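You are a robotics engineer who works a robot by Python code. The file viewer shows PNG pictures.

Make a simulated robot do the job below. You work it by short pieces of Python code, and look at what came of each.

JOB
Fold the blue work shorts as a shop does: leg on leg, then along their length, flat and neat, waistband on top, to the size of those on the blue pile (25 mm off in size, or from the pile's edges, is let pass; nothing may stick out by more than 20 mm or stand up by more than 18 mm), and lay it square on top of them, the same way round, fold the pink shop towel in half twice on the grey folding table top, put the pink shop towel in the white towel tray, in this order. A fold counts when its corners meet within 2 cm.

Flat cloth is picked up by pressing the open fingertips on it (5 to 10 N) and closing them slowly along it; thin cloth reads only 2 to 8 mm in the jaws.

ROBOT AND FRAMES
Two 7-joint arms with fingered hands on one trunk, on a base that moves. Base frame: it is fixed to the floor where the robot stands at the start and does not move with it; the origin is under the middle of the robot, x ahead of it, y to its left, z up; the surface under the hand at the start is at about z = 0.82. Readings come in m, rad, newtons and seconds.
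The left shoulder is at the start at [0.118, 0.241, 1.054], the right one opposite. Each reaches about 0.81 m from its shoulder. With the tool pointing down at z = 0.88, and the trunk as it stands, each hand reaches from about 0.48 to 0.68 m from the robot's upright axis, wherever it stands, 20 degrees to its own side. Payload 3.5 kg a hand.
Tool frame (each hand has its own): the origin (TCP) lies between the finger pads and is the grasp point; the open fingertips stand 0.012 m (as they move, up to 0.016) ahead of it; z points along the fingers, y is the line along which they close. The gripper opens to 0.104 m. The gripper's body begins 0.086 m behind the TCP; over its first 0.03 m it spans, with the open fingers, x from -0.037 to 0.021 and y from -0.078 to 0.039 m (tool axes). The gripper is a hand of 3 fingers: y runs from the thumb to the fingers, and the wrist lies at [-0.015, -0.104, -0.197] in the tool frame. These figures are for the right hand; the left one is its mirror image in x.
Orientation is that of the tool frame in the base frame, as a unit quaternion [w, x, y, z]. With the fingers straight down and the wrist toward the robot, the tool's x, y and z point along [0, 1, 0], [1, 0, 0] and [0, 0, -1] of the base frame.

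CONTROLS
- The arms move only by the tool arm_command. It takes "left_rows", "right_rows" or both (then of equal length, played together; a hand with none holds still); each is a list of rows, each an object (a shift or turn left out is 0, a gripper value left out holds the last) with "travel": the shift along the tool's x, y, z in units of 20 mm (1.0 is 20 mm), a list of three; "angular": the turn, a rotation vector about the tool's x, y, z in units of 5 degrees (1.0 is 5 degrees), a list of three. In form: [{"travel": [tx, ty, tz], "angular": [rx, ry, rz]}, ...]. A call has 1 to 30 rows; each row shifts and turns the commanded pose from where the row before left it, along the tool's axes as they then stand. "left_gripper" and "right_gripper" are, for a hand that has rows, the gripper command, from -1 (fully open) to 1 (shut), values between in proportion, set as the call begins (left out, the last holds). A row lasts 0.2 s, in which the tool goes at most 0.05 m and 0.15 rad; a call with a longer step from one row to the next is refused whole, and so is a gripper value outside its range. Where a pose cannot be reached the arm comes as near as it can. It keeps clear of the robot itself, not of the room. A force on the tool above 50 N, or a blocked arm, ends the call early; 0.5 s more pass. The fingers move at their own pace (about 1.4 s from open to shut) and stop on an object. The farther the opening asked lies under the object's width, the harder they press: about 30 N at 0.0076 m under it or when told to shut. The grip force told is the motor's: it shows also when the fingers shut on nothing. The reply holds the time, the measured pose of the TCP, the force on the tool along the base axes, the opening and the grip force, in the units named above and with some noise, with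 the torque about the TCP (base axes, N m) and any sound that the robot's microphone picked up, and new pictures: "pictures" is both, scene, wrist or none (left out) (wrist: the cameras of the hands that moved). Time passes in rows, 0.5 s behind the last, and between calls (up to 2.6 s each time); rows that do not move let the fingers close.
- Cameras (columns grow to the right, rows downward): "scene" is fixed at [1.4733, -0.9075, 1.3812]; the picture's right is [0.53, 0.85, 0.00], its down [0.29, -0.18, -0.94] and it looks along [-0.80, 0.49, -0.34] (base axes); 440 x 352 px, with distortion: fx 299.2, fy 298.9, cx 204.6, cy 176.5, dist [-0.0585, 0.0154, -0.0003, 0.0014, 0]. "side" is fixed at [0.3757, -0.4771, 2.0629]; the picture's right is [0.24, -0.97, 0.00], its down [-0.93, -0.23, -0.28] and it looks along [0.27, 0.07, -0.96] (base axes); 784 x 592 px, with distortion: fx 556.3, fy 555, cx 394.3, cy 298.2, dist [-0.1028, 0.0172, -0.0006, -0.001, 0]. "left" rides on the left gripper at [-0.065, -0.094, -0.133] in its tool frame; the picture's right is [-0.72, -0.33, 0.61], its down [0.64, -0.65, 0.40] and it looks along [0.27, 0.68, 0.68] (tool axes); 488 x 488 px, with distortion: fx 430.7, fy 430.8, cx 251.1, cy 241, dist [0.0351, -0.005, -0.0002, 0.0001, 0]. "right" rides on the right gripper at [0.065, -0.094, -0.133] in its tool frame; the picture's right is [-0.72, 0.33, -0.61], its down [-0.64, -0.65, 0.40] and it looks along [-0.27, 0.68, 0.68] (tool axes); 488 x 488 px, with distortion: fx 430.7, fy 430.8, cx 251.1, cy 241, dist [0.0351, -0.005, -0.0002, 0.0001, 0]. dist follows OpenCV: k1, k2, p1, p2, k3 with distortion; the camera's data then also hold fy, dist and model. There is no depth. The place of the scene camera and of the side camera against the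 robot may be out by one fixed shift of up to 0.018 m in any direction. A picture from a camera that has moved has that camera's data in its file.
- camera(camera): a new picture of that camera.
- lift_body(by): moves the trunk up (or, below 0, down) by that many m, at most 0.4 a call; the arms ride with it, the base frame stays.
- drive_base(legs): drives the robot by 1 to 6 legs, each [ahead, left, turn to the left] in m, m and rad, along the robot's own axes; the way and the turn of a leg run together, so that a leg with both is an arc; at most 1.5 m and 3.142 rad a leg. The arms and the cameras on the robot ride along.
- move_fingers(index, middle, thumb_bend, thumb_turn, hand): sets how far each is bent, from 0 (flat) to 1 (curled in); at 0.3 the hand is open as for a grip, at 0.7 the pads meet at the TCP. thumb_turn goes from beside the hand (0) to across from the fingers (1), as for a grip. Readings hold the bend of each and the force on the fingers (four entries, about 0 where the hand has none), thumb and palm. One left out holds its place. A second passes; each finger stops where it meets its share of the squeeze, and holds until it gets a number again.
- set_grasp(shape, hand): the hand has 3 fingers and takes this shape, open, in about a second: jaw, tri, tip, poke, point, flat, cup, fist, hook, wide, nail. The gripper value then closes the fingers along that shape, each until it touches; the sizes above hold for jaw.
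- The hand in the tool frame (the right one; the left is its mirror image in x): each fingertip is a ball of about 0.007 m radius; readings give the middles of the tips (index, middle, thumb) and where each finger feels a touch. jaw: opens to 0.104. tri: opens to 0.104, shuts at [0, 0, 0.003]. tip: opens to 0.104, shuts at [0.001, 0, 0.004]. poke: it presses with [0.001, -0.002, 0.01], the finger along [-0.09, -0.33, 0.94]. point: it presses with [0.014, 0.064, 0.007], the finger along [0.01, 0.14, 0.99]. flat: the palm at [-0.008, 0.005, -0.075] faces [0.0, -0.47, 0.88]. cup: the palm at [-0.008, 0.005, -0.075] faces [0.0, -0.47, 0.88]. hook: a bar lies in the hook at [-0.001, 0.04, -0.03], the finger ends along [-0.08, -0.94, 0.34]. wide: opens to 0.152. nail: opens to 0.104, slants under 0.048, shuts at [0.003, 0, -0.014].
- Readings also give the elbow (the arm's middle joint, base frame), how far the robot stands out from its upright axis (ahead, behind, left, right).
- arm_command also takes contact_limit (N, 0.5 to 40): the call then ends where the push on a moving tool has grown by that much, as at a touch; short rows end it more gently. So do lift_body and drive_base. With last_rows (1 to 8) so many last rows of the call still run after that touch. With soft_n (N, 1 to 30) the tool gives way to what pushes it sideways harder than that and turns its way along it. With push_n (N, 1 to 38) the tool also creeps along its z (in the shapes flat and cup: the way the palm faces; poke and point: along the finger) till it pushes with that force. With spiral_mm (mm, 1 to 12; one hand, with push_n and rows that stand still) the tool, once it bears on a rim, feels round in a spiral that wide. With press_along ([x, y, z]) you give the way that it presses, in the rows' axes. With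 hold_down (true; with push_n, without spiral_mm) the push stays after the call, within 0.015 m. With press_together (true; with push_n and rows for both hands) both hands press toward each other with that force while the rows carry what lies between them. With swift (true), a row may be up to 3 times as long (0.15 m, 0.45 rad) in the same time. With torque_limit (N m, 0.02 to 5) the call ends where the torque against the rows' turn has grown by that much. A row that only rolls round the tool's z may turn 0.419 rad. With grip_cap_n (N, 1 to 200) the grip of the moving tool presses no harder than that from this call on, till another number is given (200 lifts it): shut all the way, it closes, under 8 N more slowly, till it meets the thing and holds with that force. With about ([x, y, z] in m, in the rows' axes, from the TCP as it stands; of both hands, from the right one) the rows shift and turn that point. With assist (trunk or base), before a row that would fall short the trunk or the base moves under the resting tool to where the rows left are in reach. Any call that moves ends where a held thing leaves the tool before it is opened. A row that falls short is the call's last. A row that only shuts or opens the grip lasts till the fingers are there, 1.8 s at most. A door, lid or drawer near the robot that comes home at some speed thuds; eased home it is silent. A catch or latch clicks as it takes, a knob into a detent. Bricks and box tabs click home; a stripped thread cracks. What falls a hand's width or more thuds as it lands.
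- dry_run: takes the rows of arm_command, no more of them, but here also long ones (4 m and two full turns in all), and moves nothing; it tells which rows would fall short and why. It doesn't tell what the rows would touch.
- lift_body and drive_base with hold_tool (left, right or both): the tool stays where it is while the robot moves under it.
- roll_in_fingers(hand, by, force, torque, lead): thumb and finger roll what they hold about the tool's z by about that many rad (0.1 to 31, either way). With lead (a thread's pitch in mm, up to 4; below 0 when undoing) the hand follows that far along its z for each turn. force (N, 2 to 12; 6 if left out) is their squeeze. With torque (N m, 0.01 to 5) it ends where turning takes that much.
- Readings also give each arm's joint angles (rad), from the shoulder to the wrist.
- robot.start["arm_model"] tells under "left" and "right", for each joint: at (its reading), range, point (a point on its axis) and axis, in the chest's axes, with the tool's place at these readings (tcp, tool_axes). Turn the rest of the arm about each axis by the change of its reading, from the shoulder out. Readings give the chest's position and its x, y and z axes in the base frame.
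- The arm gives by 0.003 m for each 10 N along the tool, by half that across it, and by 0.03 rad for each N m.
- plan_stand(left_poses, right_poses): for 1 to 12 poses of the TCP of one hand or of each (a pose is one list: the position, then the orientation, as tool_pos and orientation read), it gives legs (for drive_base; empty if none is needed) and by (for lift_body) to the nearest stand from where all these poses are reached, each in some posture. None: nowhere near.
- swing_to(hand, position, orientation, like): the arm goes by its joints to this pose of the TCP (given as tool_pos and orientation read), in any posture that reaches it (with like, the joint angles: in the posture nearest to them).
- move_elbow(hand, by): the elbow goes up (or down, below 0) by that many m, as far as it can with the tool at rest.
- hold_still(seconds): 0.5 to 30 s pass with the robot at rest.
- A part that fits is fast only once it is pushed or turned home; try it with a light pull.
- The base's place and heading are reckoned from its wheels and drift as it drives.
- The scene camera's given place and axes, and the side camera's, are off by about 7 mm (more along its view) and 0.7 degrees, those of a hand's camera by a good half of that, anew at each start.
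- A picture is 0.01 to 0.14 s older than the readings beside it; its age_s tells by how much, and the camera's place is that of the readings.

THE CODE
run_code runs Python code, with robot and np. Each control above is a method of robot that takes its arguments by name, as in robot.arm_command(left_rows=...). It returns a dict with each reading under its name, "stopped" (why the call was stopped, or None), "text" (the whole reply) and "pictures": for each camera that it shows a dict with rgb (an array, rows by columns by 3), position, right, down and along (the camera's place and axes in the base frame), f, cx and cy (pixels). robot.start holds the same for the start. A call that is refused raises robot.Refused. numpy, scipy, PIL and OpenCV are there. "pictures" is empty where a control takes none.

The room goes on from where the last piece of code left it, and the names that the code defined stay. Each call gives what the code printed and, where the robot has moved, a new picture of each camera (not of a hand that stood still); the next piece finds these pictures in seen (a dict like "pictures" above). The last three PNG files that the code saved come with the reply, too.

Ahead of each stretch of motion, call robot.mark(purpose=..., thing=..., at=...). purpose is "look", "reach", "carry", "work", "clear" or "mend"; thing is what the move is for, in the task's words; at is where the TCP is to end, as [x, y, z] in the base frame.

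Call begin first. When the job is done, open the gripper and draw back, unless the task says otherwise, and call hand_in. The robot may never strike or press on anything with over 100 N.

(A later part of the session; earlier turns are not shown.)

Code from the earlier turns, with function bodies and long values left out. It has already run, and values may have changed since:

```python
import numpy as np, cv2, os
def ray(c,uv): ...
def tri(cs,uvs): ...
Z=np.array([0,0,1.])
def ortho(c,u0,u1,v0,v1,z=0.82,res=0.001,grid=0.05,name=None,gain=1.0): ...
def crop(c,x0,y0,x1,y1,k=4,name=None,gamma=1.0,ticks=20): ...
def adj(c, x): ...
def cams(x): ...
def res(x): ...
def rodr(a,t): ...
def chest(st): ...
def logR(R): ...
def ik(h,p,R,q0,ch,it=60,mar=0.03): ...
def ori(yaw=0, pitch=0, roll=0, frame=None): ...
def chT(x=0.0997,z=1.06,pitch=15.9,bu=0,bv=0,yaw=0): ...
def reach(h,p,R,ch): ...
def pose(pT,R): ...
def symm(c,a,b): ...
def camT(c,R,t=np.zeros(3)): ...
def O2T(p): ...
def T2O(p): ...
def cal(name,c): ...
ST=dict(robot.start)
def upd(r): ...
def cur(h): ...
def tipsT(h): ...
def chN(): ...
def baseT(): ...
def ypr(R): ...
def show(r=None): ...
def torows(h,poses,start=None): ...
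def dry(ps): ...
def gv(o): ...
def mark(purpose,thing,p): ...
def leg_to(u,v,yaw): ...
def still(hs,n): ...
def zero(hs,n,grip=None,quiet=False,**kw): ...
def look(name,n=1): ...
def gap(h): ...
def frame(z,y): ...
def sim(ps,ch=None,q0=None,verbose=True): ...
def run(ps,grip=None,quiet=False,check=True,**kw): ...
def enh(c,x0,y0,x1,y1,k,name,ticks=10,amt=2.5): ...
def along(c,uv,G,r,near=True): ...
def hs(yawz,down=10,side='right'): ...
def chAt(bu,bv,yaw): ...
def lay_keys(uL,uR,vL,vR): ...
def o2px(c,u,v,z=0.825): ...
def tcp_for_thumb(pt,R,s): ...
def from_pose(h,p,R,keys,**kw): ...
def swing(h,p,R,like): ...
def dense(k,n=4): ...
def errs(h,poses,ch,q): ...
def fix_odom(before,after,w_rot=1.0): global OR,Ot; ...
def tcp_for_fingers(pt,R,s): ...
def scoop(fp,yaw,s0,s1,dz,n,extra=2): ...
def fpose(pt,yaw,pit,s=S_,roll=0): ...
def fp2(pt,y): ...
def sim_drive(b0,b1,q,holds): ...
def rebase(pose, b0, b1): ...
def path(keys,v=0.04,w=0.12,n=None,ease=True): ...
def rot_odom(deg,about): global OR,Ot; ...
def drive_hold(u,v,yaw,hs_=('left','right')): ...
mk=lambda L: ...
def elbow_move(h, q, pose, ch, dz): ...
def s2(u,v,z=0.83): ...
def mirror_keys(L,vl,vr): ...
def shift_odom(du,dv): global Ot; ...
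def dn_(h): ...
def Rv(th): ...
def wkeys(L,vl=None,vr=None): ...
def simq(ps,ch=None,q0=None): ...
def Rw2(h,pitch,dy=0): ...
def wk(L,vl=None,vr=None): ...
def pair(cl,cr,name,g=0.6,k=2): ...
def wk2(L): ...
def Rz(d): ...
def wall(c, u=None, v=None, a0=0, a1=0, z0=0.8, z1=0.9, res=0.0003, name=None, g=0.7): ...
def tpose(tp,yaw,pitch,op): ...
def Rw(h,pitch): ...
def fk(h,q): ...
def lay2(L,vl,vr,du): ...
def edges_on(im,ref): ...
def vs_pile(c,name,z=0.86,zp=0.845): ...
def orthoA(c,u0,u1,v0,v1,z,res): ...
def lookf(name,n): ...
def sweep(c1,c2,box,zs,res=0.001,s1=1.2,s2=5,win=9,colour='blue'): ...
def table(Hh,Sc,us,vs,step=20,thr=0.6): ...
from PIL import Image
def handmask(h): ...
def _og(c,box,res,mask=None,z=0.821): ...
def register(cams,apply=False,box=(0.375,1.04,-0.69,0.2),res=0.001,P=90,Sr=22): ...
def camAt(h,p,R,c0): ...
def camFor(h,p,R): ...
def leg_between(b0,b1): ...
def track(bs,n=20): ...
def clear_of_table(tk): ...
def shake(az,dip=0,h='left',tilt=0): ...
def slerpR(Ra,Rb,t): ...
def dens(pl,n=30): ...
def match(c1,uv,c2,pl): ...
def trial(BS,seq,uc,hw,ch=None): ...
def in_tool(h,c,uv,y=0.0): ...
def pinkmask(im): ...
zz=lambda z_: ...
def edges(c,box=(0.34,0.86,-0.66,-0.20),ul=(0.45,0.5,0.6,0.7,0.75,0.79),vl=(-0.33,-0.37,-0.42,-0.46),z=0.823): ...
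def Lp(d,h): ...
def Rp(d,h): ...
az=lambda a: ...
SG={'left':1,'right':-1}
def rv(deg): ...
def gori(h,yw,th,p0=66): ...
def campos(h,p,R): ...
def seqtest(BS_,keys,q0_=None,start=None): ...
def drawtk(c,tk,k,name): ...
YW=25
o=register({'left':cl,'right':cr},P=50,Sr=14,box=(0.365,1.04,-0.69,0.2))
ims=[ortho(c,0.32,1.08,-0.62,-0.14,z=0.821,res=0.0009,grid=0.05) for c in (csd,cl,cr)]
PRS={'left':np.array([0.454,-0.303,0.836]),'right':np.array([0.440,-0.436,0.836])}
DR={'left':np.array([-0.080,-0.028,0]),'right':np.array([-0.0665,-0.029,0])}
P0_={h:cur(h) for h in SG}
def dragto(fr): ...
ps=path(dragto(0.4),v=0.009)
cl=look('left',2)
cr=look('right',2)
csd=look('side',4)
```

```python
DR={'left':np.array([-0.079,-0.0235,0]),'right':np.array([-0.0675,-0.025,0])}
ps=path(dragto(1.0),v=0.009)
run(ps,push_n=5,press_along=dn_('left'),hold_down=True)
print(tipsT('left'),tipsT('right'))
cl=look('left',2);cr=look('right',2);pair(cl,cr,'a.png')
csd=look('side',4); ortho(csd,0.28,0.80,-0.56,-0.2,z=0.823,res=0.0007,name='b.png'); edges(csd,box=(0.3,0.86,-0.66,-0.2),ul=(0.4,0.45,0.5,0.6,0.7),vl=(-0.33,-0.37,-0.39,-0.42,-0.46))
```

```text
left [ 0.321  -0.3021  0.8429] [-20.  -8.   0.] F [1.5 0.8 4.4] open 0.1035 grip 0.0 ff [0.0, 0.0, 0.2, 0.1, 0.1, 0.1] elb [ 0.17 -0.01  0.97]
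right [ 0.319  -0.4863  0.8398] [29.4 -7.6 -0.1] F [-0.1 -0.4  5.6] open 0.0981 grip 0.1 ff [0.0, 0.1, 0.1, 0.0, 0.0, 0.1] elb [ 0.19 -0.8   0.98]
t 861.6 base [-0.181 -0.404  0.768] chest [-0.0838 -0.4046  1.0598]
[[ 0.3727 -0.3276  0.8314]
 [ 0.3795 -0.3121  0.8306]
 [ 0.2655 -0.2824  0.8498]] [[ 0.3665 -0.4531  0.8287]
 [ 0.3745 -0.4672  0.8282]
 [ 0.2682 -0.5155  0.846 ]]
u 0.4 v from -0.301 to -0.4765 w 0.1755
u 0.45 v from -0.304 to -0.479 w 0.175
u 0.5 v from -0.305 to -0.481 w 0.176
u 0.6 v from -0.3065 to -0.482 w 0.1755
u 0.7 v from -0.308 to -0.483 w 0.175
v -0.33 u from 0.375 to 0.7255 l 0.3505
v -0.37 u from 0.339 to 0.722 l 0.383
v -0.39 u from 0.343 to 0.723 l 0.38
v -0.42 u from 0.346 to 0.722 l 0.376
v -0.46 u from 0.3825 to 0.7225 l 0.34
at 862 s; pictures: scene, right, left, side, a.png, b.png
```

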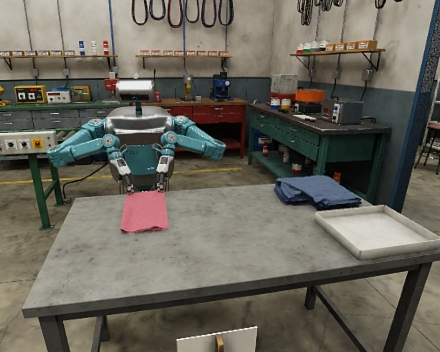

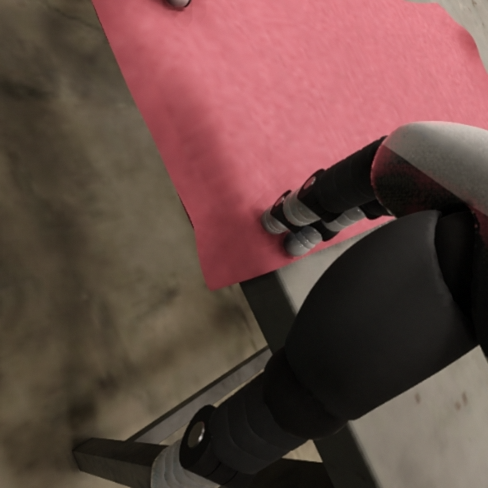

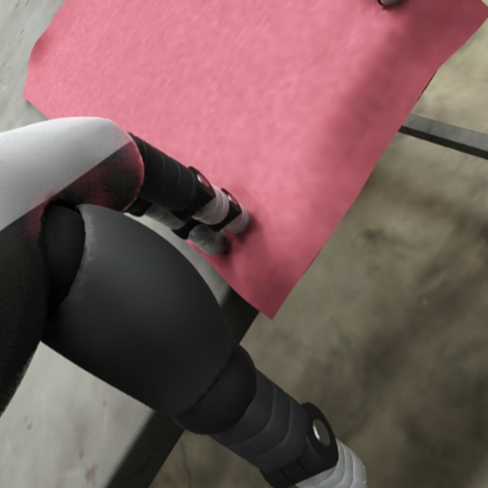

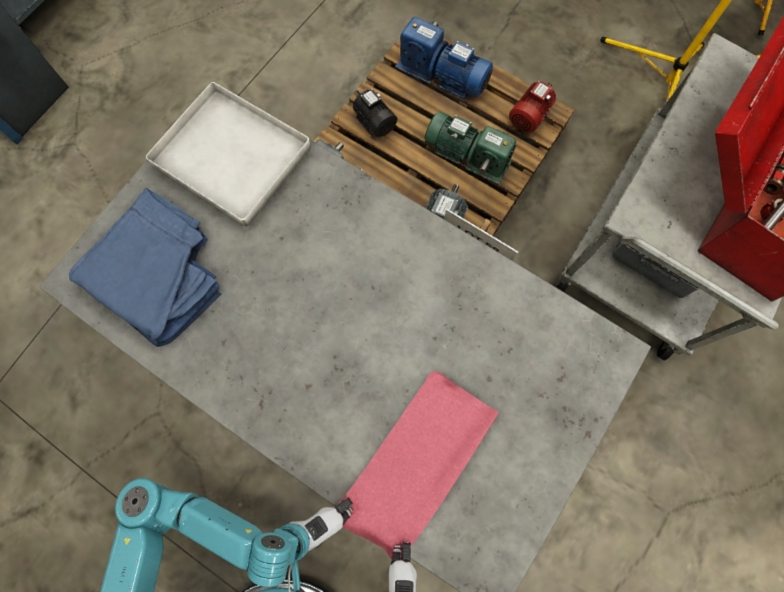

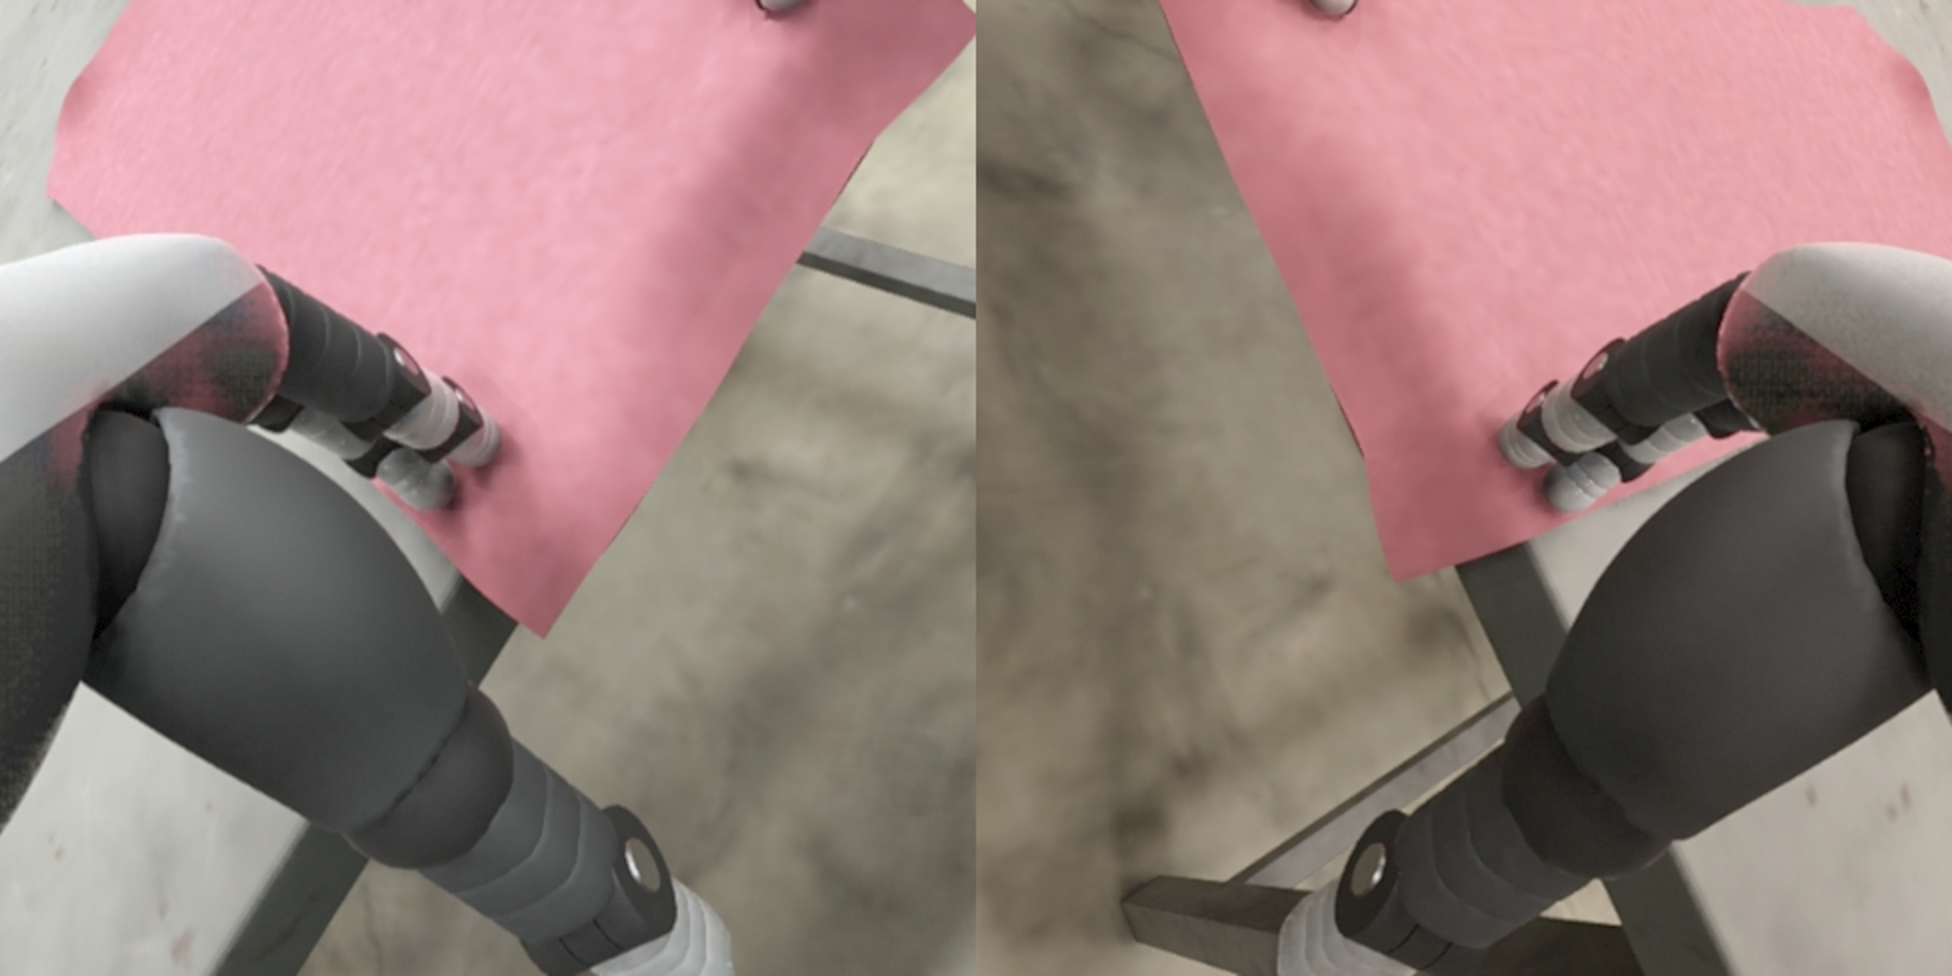

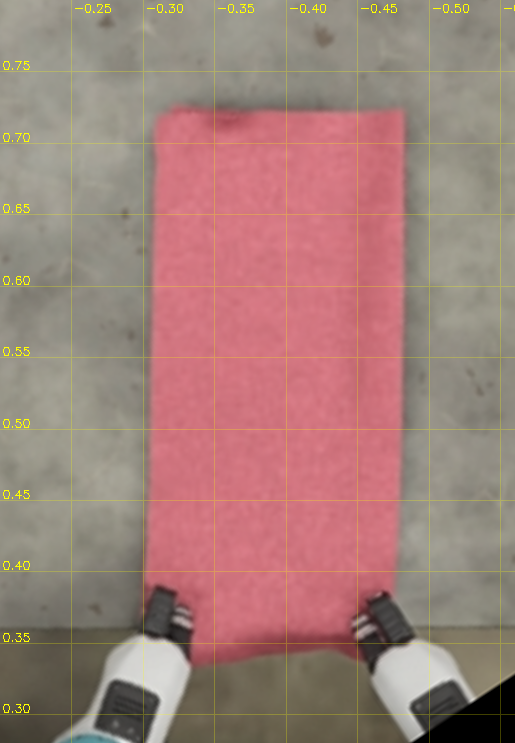

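```python
GV={'left':-0.328,'right':-0.456}
KK={}
for h in SG:
    p_,R_=cur(h); ft=tipsT(h)[:2].mean(0)
    KK[h]=[fpose(ft+[0,0,0.018],-SG[h]*YW,-2),fpose((0.366,GV[h]-SG[h]*0.006,0.865),-SG[h]*YW,30),(np.array([0.340,GV[h],0.816]),ori(-SG[h]*YW,63))]
ps=path(KK,v=0.03,w=0.12)
print(len(ps['left'])); print(simq(ps)[1])
mark('reach','pink shop towel',KK['left'][-1][0])
run(ps)
print(tipsT('left'),tipsT('right'))
cl=look('left',3);cr=look('right',3);pair(cl,cr,'a.png')
csd=look('side',4); ortho(csd,0.28,0.80,-0.56,-0.2,z=0.823,res=0.0007,name='b.png')
```

```text
12
sim left err 0.0001 lowest joint over table 9 q [ 0.55  0.75 -1.05  2.15 -1.22 -0.69  1.74] elbow [0.01 0.02 0.83]
sim right err 0.0001 lowest joint over table 9 q [ 0.77  0.75 -1.32  2.15 -1.17 -0.91  1.76] elbow [ 0.06 -0.83  0.85]

left [ 0.339  -0.3264  0.8109] [-25.   62.5  -0.1] F [0.3 0.7 0.3] open 0.1039 grip 0.0 ff [0.0, 0.1, 0.0, 0.1, 0.0, 0.1] elb [0.   0.02 0.83]
right [ 0.3399 -0.4573  0.8142] [25.7 62.2 -0.4] F [-0.9  0.5  0.3] open 0.0988 grip 0.2 ff [0.0, 0.1, 0.0, 0.0, 0.0, 0.0] elb [ 0.06 -0.83  0.85]
t 864.9 base [-0.181 -0.404  0.768] chest [-0.084  -0.4059  1.0599]
[[ 0.3635 -0.3447  0.8611]
 [ 0.3716 -0.3298  0.8618]
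 [ 0.3151 -0.3158  0.7576]] [[ 0.3649 -0.439   0.8644]
 [ 0.3722 -0.4534  0.8643]
 [ 0.3166 -0.4691  0.7614]]
at 865 s; pictures: scene, right, left, side, a.png, b.png
```

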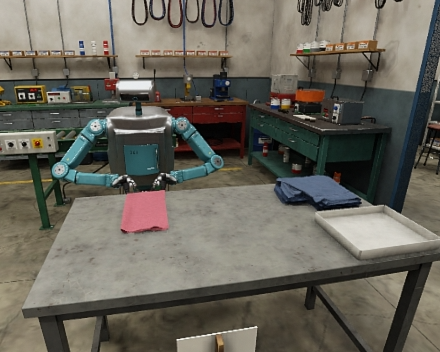

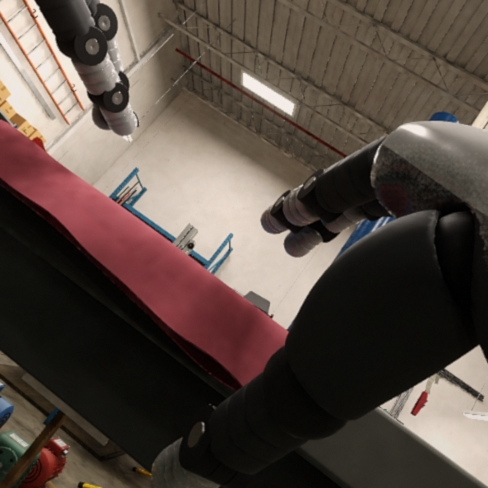

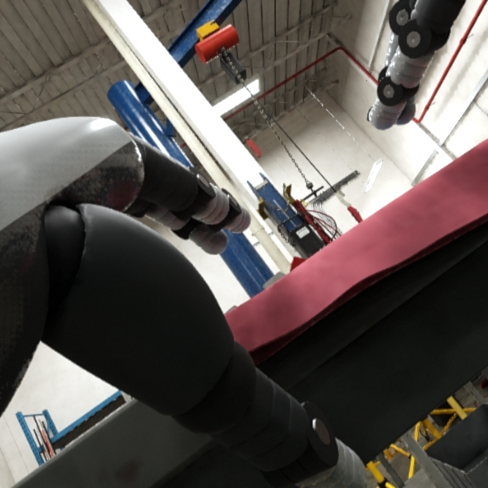

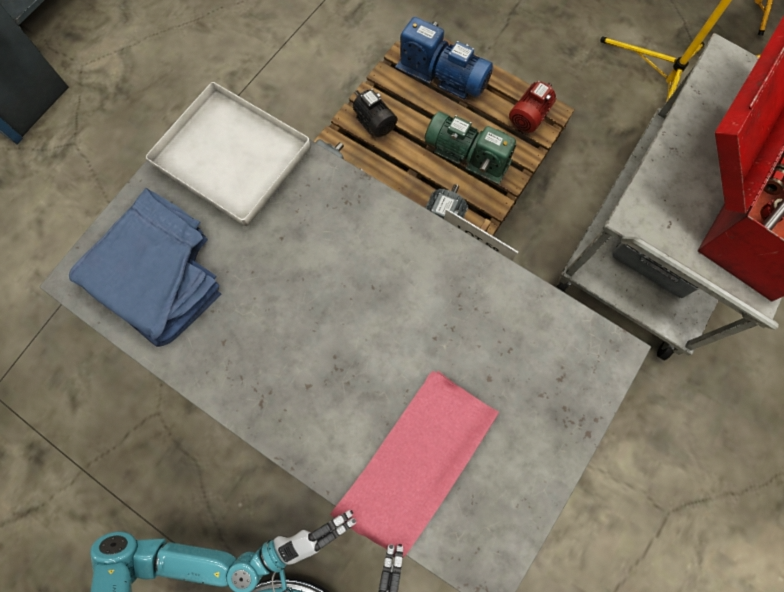

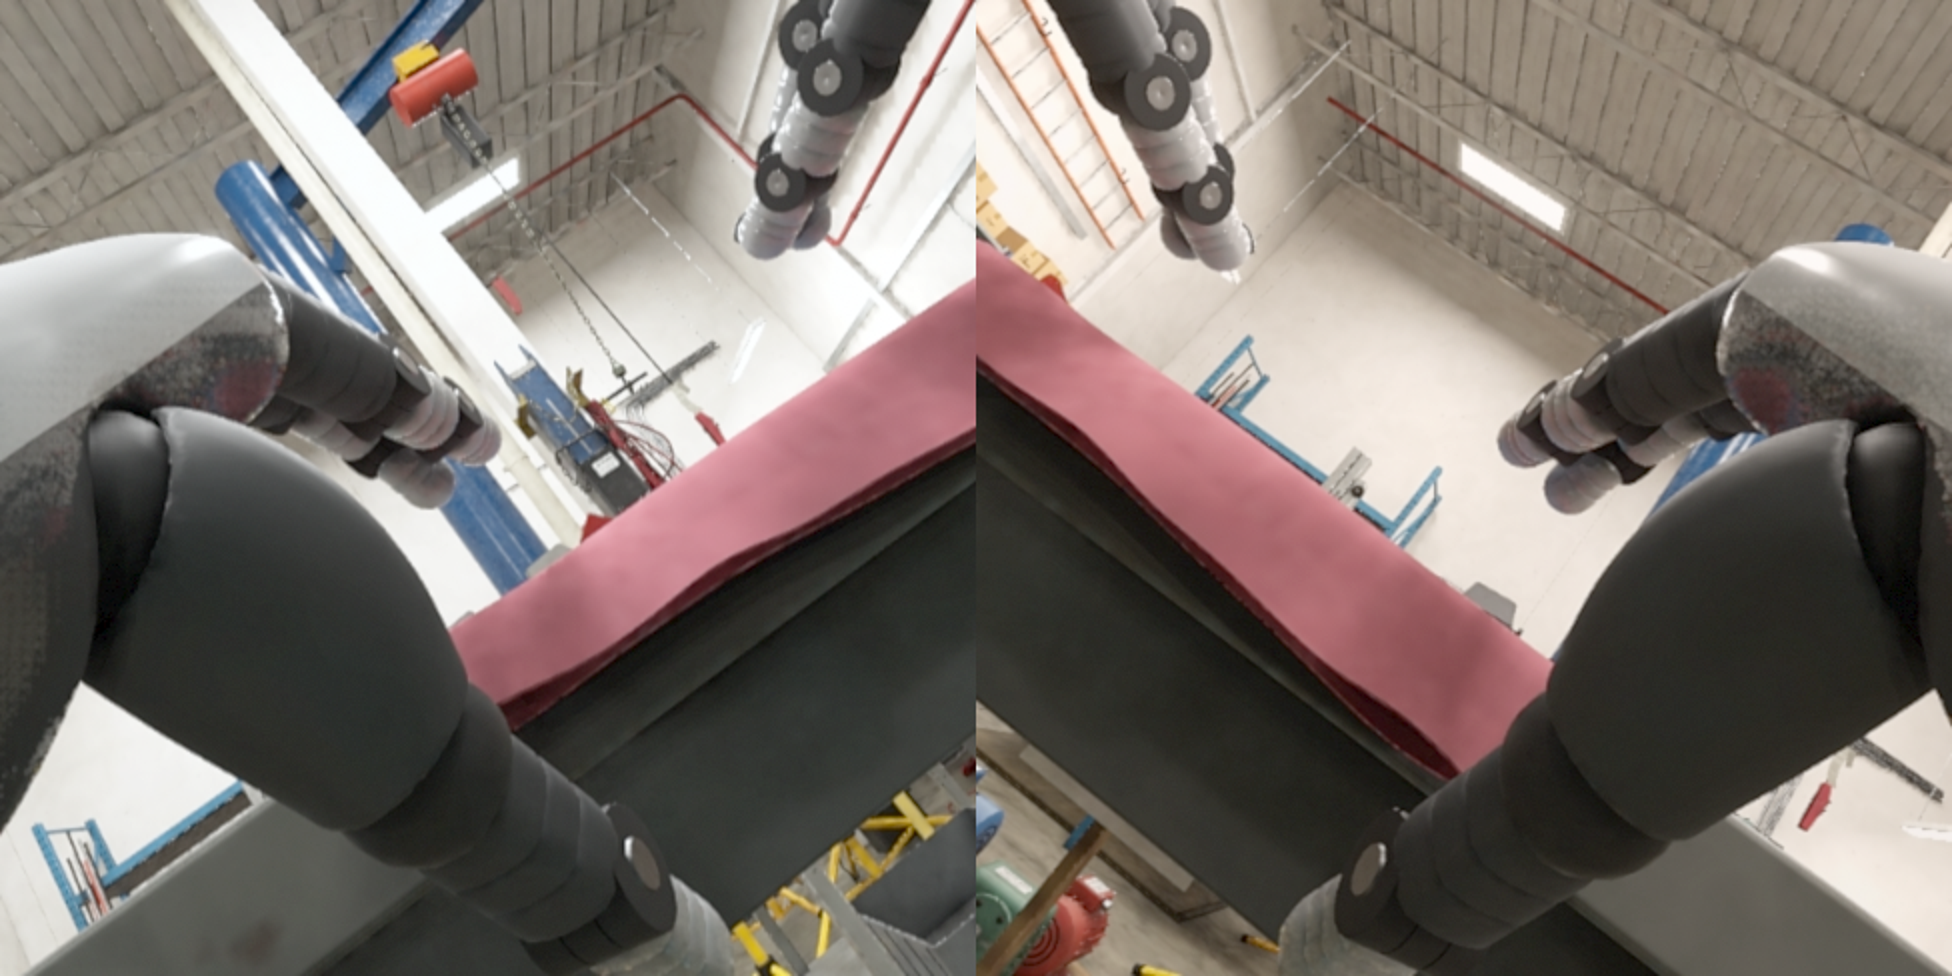

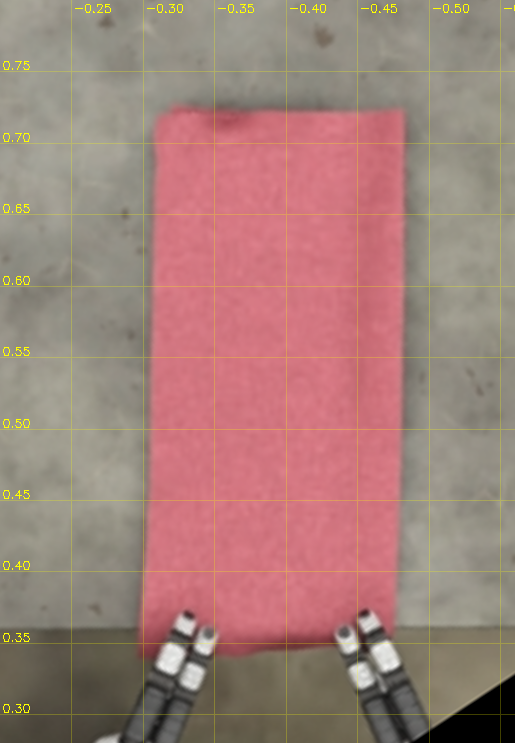

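```python
cl=lookf('left',8);cr=lookf('right',8)
crop(cl,200,120,488,420,k=4,name='a.png',gamma=0.5); crop(cr,0,100,300,420,k=4,name='b.png',gamma=0.5)
print(cl['position'],cr['position'])
```

```text
[ 0.1697 -0.3149  0.7858] [ 0.1688 -0.4663  0.7872]
at 865 s; pictures: a.png, b.png
```

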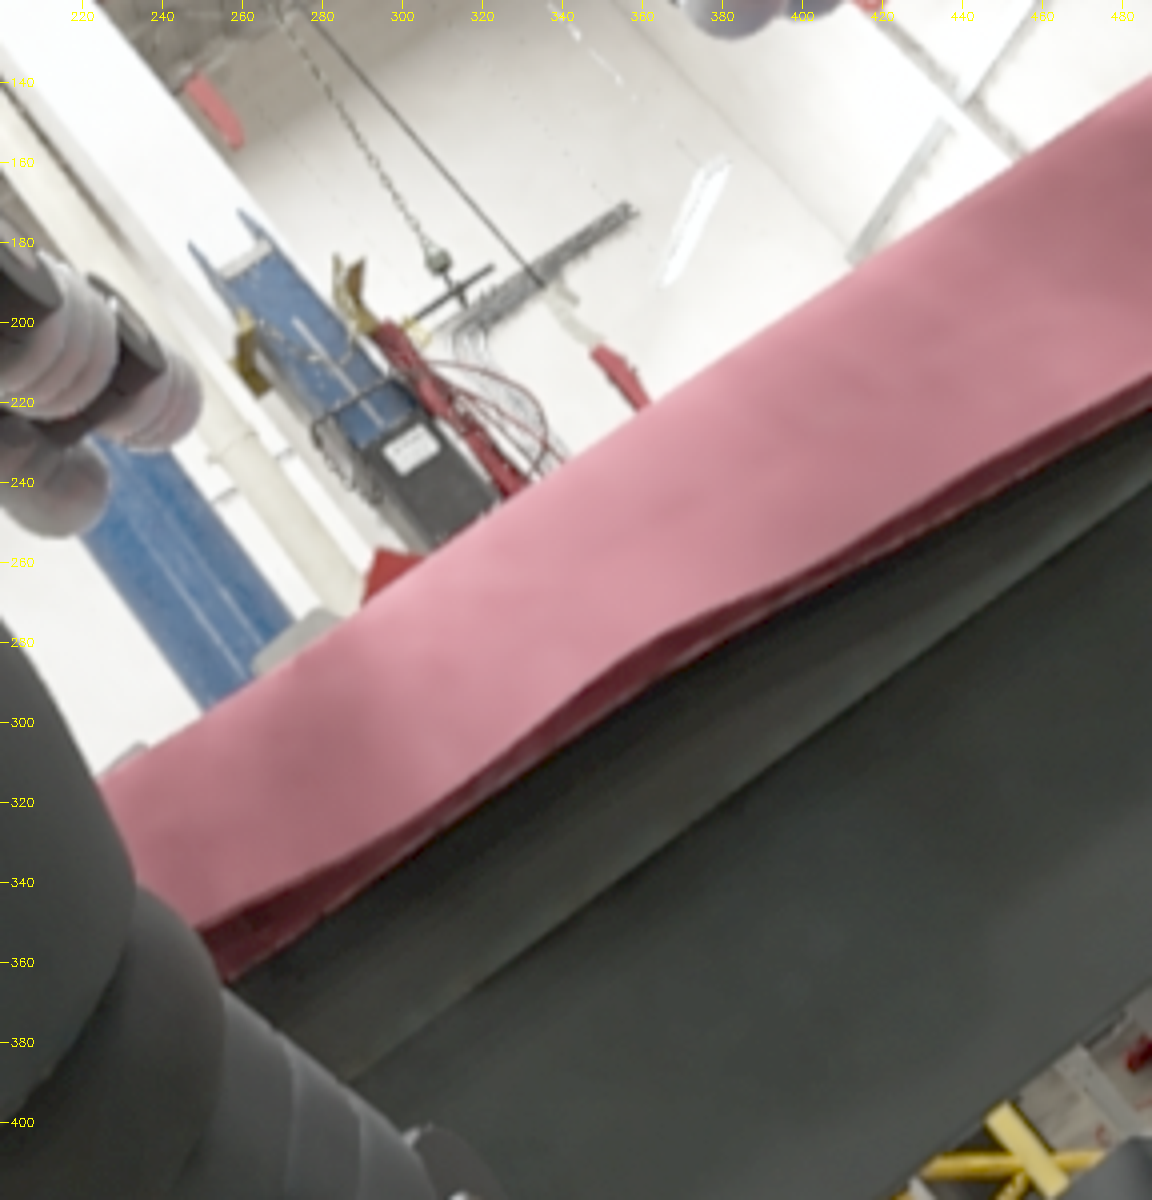

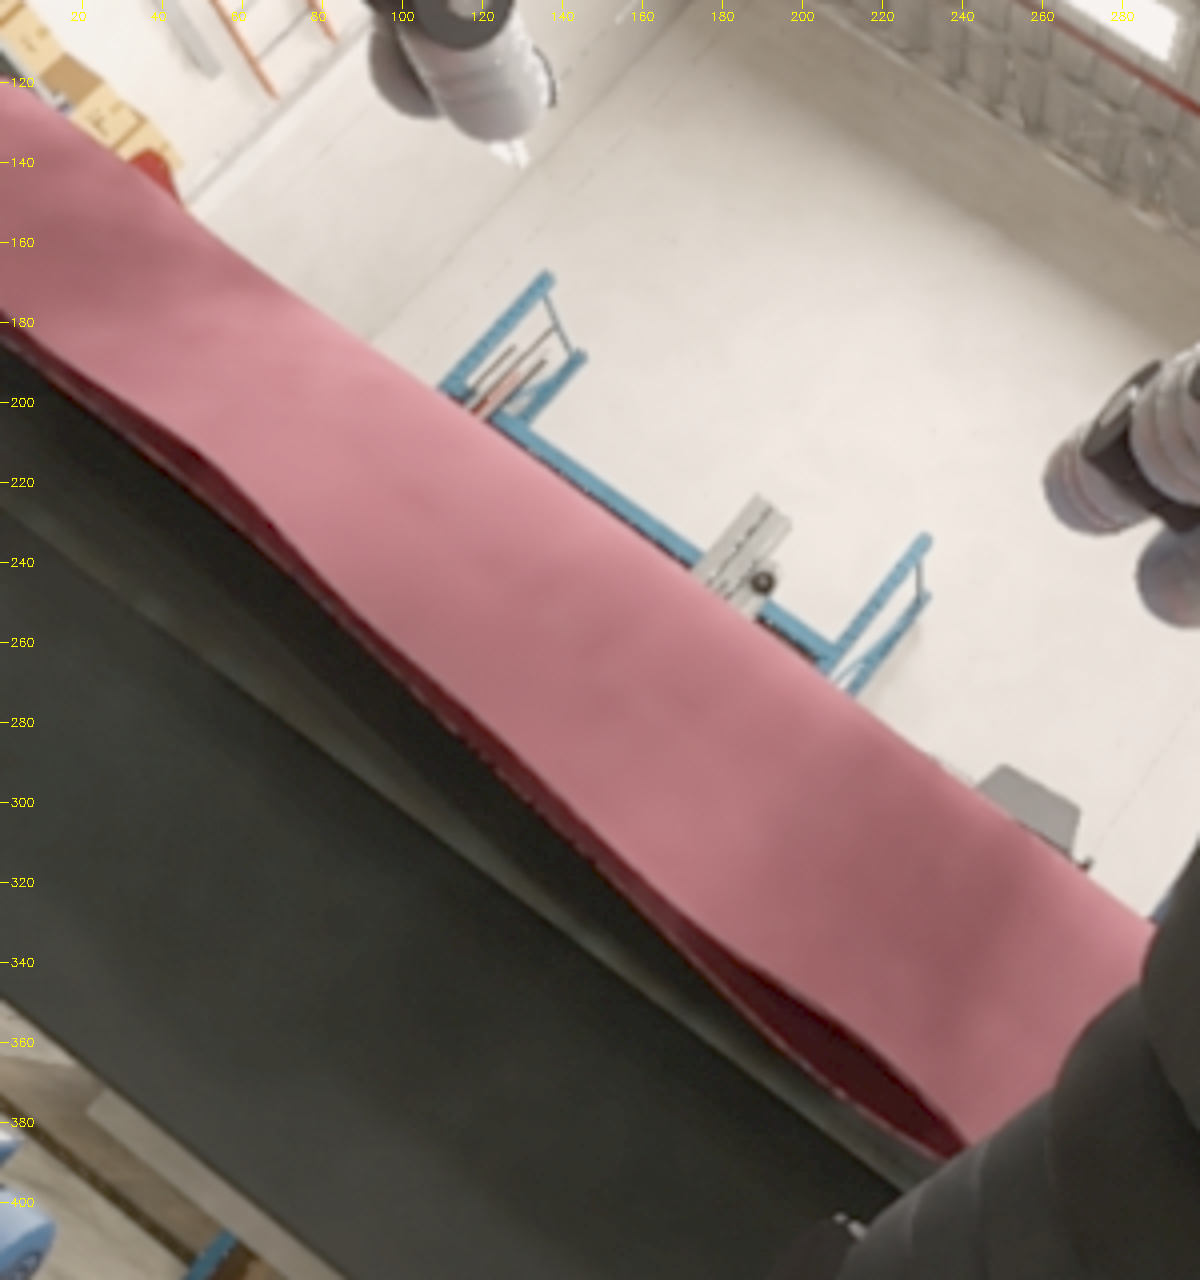

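```python
csd=lookf('side',12)
def atu(c,uv,u):
    d=ray(c,uv)[0]; p=np.array(c['position']); return p+d*(u-p[0])/d[0]
print('bump',tri([cl,cr],[(362,281),(50,212)]))
for nm,c,pts_ in (('L top',cl,[(252,351),(285,336),(320,313)]),('L bot',cl,[(257,365),(285,345),(320,319)]),('L slab',cl,[(300,383),(400,302)]),('R top',cr,[(130,292),(170,331),(215,357),(241,385)]),('R bot',cr,[(130,298),(170,336),(205,372),(235,390)]),('R slab',cr,[(100,298),(160,345),(220,393)])):
    for uv in pts_: print(nm,uv,[atu(c,uv,u_).round(4).tolist() for u_ in ((0.34,0.35) if 'slab' not in nm else (0.361,))])
ortho(csd,0.31,0.40,-0.52,-0.26,z=0.79,res=0.00025,grid=0.01,name='a.png')
```

```text
bump (array([ 0.3369, -0.3656,  0.7989]), [0.0005, 0.0005])
L top (252, 351) [[0.34, -0.3151, 0.8019], [0.35, -0.3151, 0.8028]]
L top (285, 336) [[0.34, -0.3287, 0.7991], [0.35, -0.3296, 0.7999]]
L top (320, 313) [[0.34, -0.3452, 0.7983], [0.35, -0.3469, 0.799]]
L bot (257, 365) [[0.34, -0.3137, 0.7966], [0.35, -0.3136, 0.7972]]
L bot (285, 345) [[0.34, -0.3267, 0.7964], [0.35, -0.3274, 0.797]]
L bot (320, 319) [[0.34, -0.3437, 0.7965], [0.35, -0.3454, 0.7971]]
L slab (300, 383) [[0.361, -0.3241, 0.7817]]
L slab (400, 302) [[0.361, -0.3801, 0.7835]]
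R top (130, 292) [[0.34, -0.4124, 0.793], [0.35, -0.4093, 0.7933]]
R top (170, 331) [[0.34, -0.4349, 0.7902], [0.35, -0.433, 0.7904]]
R top (215, 357) [[0.34, -0.4549, 0.7926], [0.35, -0.4542, 0.7929]]
R top (241, 385) [[0.34, -0.4689, 0.7902], [0.35, -0.4691, 0.7903]]
R bot (130, 298) [[0.34, -0.414, 0.7911], [0.35, -0.411, 0.7914]]
R bot (170, 336) [[0.34, -0.4361, 0.7888], [0.35, -0.4343, 0.7889]]
R bot (205, 372) [[0.34, -0.4551, 0.786], [0.35, -0.4545, 0.786]]
R bot (235, 390) [[0.34, -0.4681, 0.7874], [0.35, -0.4682, 0.7874]]
R slab (100, 298) [[0.361, -0.397, 0.784]]
R slab (160, 345) [[0.361, -0.4313, 0.7835]]
R slab (220, 393) [[0.361, -0.4639, 0.7829]]
at 865 s; pictures: a.png
```

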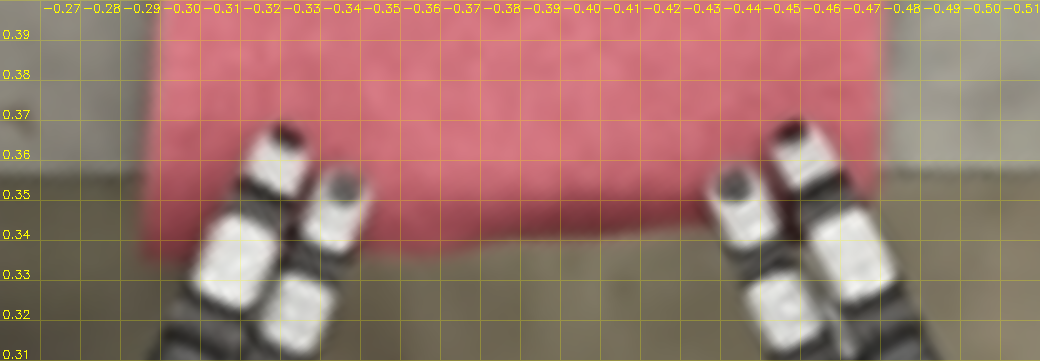

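```python
KK={'left':[tpose((0.346,-0.327,0.773),-YW,66,0.058)],'right':[tpose((0.347,-0.428,0.771),YW,66,0.058)]}
ps=path(KK,n=5)
mark('reach','pink shop towel',KK['left'][-1][0])
run(ps,grip={h:gv(0.058) for h in SG})
print(tipsT('left'),tipsT('right'))
cl=lookf('left',3);cr=lookf('right',3);pair(cl,cr,'a.png',g=0.5)
```

```text
left [ 0.3592 -0.3329  0.8087] [-24.6  65.9  -0.5] F [-0.5 -0.7  0.3] open 0.0582 grip 0.0 ff [0.0, 0.1, 0.0, 0.0, 0.0, 0.0] elb [0.01 0.01 0.82]
right [ 0.3582 -0.4228  0.8048] [24.3 66.1  0.7] F [ 0.8 -0.4  0.4] open 0.0573 grip 0.1 ff [0.0, 0.1, 0.0, 0.0, 0.0, 0.1] elb [ 0.07 -0.79  0.83]
t 866.3 base [-0.181 -0.404  0.768] chest [-0.0837 -0.4036  1.0612]
[[ 0.3732 -0.346   0.8389]
 [ 0.3805 -0.3303  0.8399]
 [ 0.3475 -0.3272  0.7732]] [[ 0.3725 -0.4101  0.8358]
 [ 0.3799 -0.4247  0.8362]
 [ 0.3481 -0.4276  0.7707]]
at 866 s; pictures: scene, right, left, side, a.png
```

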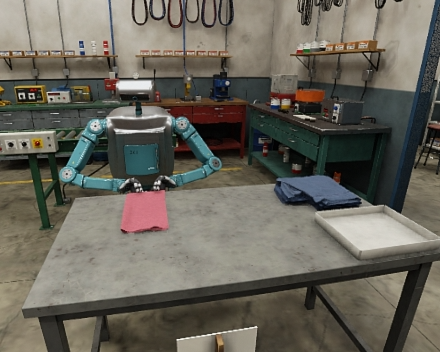

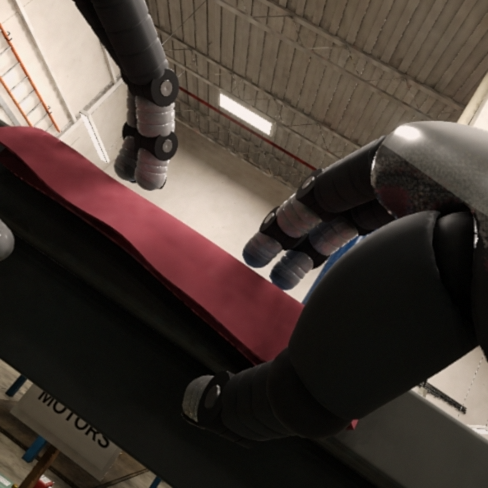

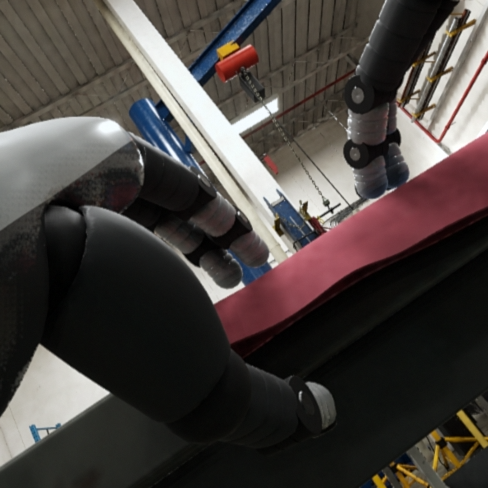

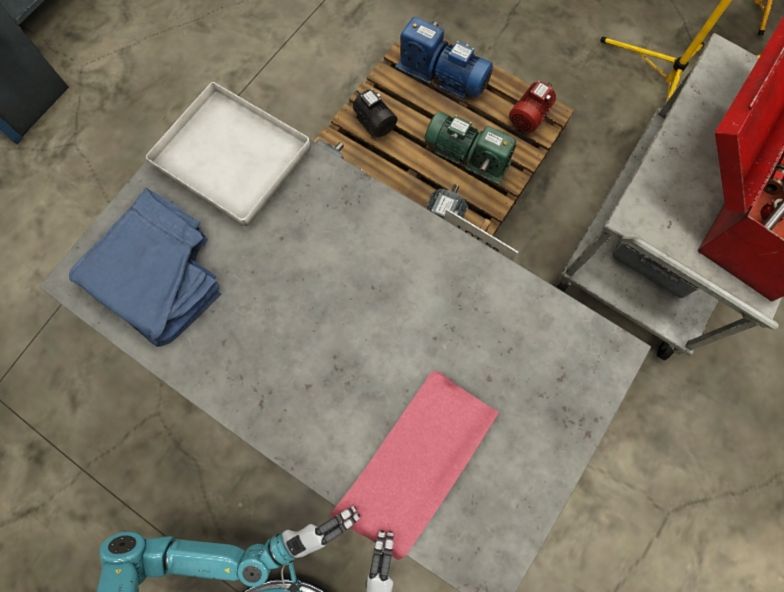

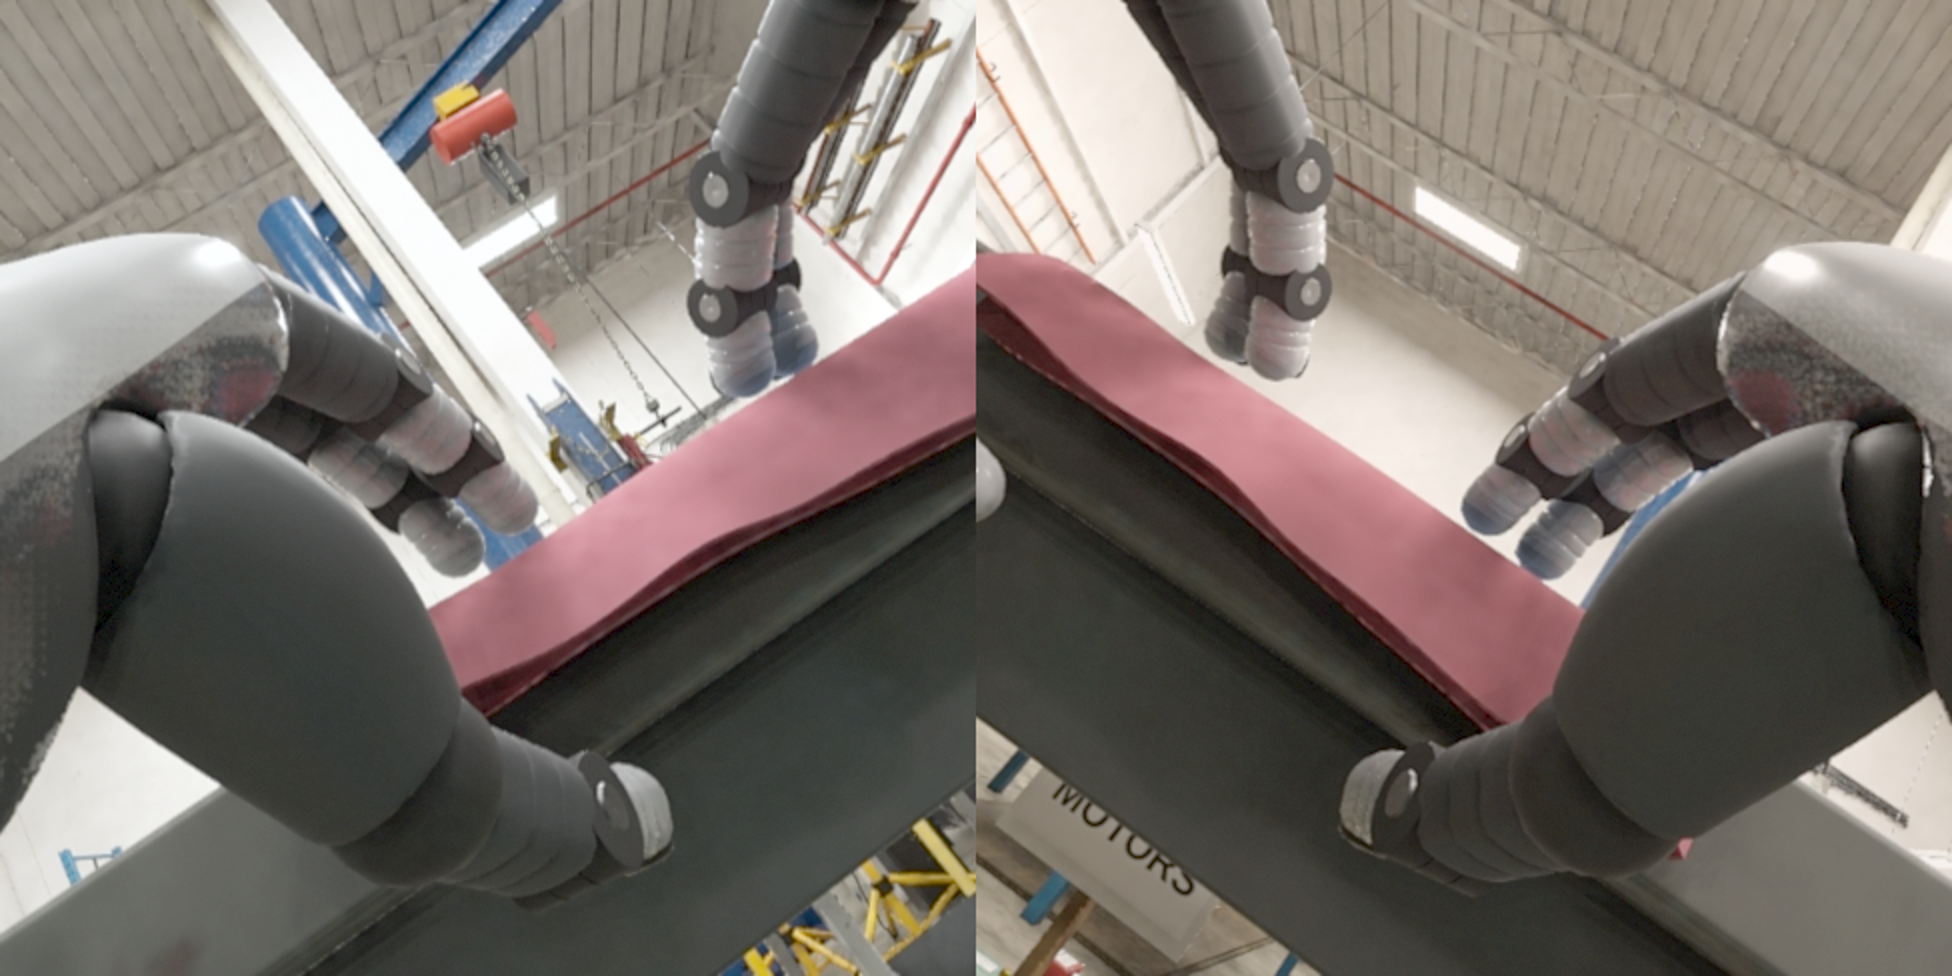

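```python
def thumbkey(h,tp,pit=66):
    R_=ori(-SG[h]*YW,pit); t_=np.array(ST[h+'_fingertips'])[2]
    return (np.array(tp)-R_@t_,R_)
KK={'left':[thumbkey('left',t) for t in ((0.350,-0.327,0.783),(0.350,-0.327,0.793),(0.347,-0.327,0.802))],
    'right':[thumbkey('right',t) for t in ((0.3515,-0.428,0.781),(0.351,-0.434,0.791),(0.347,-0.454,0.801))]}
ps=path(KK,n=8)
mark('reach','pink shop towel',KK['left'][-1][0])
run(ps,contact_limit=6)
print(tipsT('left'),tipsT('right'))
cl=lookf('left',3);cr=lookf('right',3);pair(cl,cr,'a.png',g=0.5)
csd=lookf('side',6);ortho(csd,0.30,0.42,-0.52,-0.26,z=0.81,res=0.00025,grid=0.01,name='b.png')
```

```text
left [ 0.3576 -0.3348  0.8375] [-25.5  66.    0.6] F [ 0.5 -0.1  0.5] open 0.0583 grip 0.0 ff [0.0, 0.1, 0.0, 0.1, 0.0, 0.0] elb [0.02 0.01 0.82]
right [ 0.3573 -0.4486  0.8343] [25.3 65.8 -0.2] F [-0.5 -0.4  0.7] open 0.0588 grip 0.1 ff [0.0, 0.0, 0.1, 0.1, 0.0, 0.0] elb [ 0.07 -0.82  0.84]
t 868.6 base [-0.181 -0.404  0.768] chest [-0.0822 -0.4048  1.0595]
[[ 0.3712 -0.3486  0.8684]
 [ 0.3787 -0.3323  0.8688]
 [ 0.346  -0.3289  0.802 ]] [[ 0.3712 -0.4348  0.8656]
 [ 0.3791 -0.4502  0.8657]
 [ 0.3454 -0.4542  0.799 ]]
at 869 s; pictures: scene, right, left, side, a.png, b.png
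```

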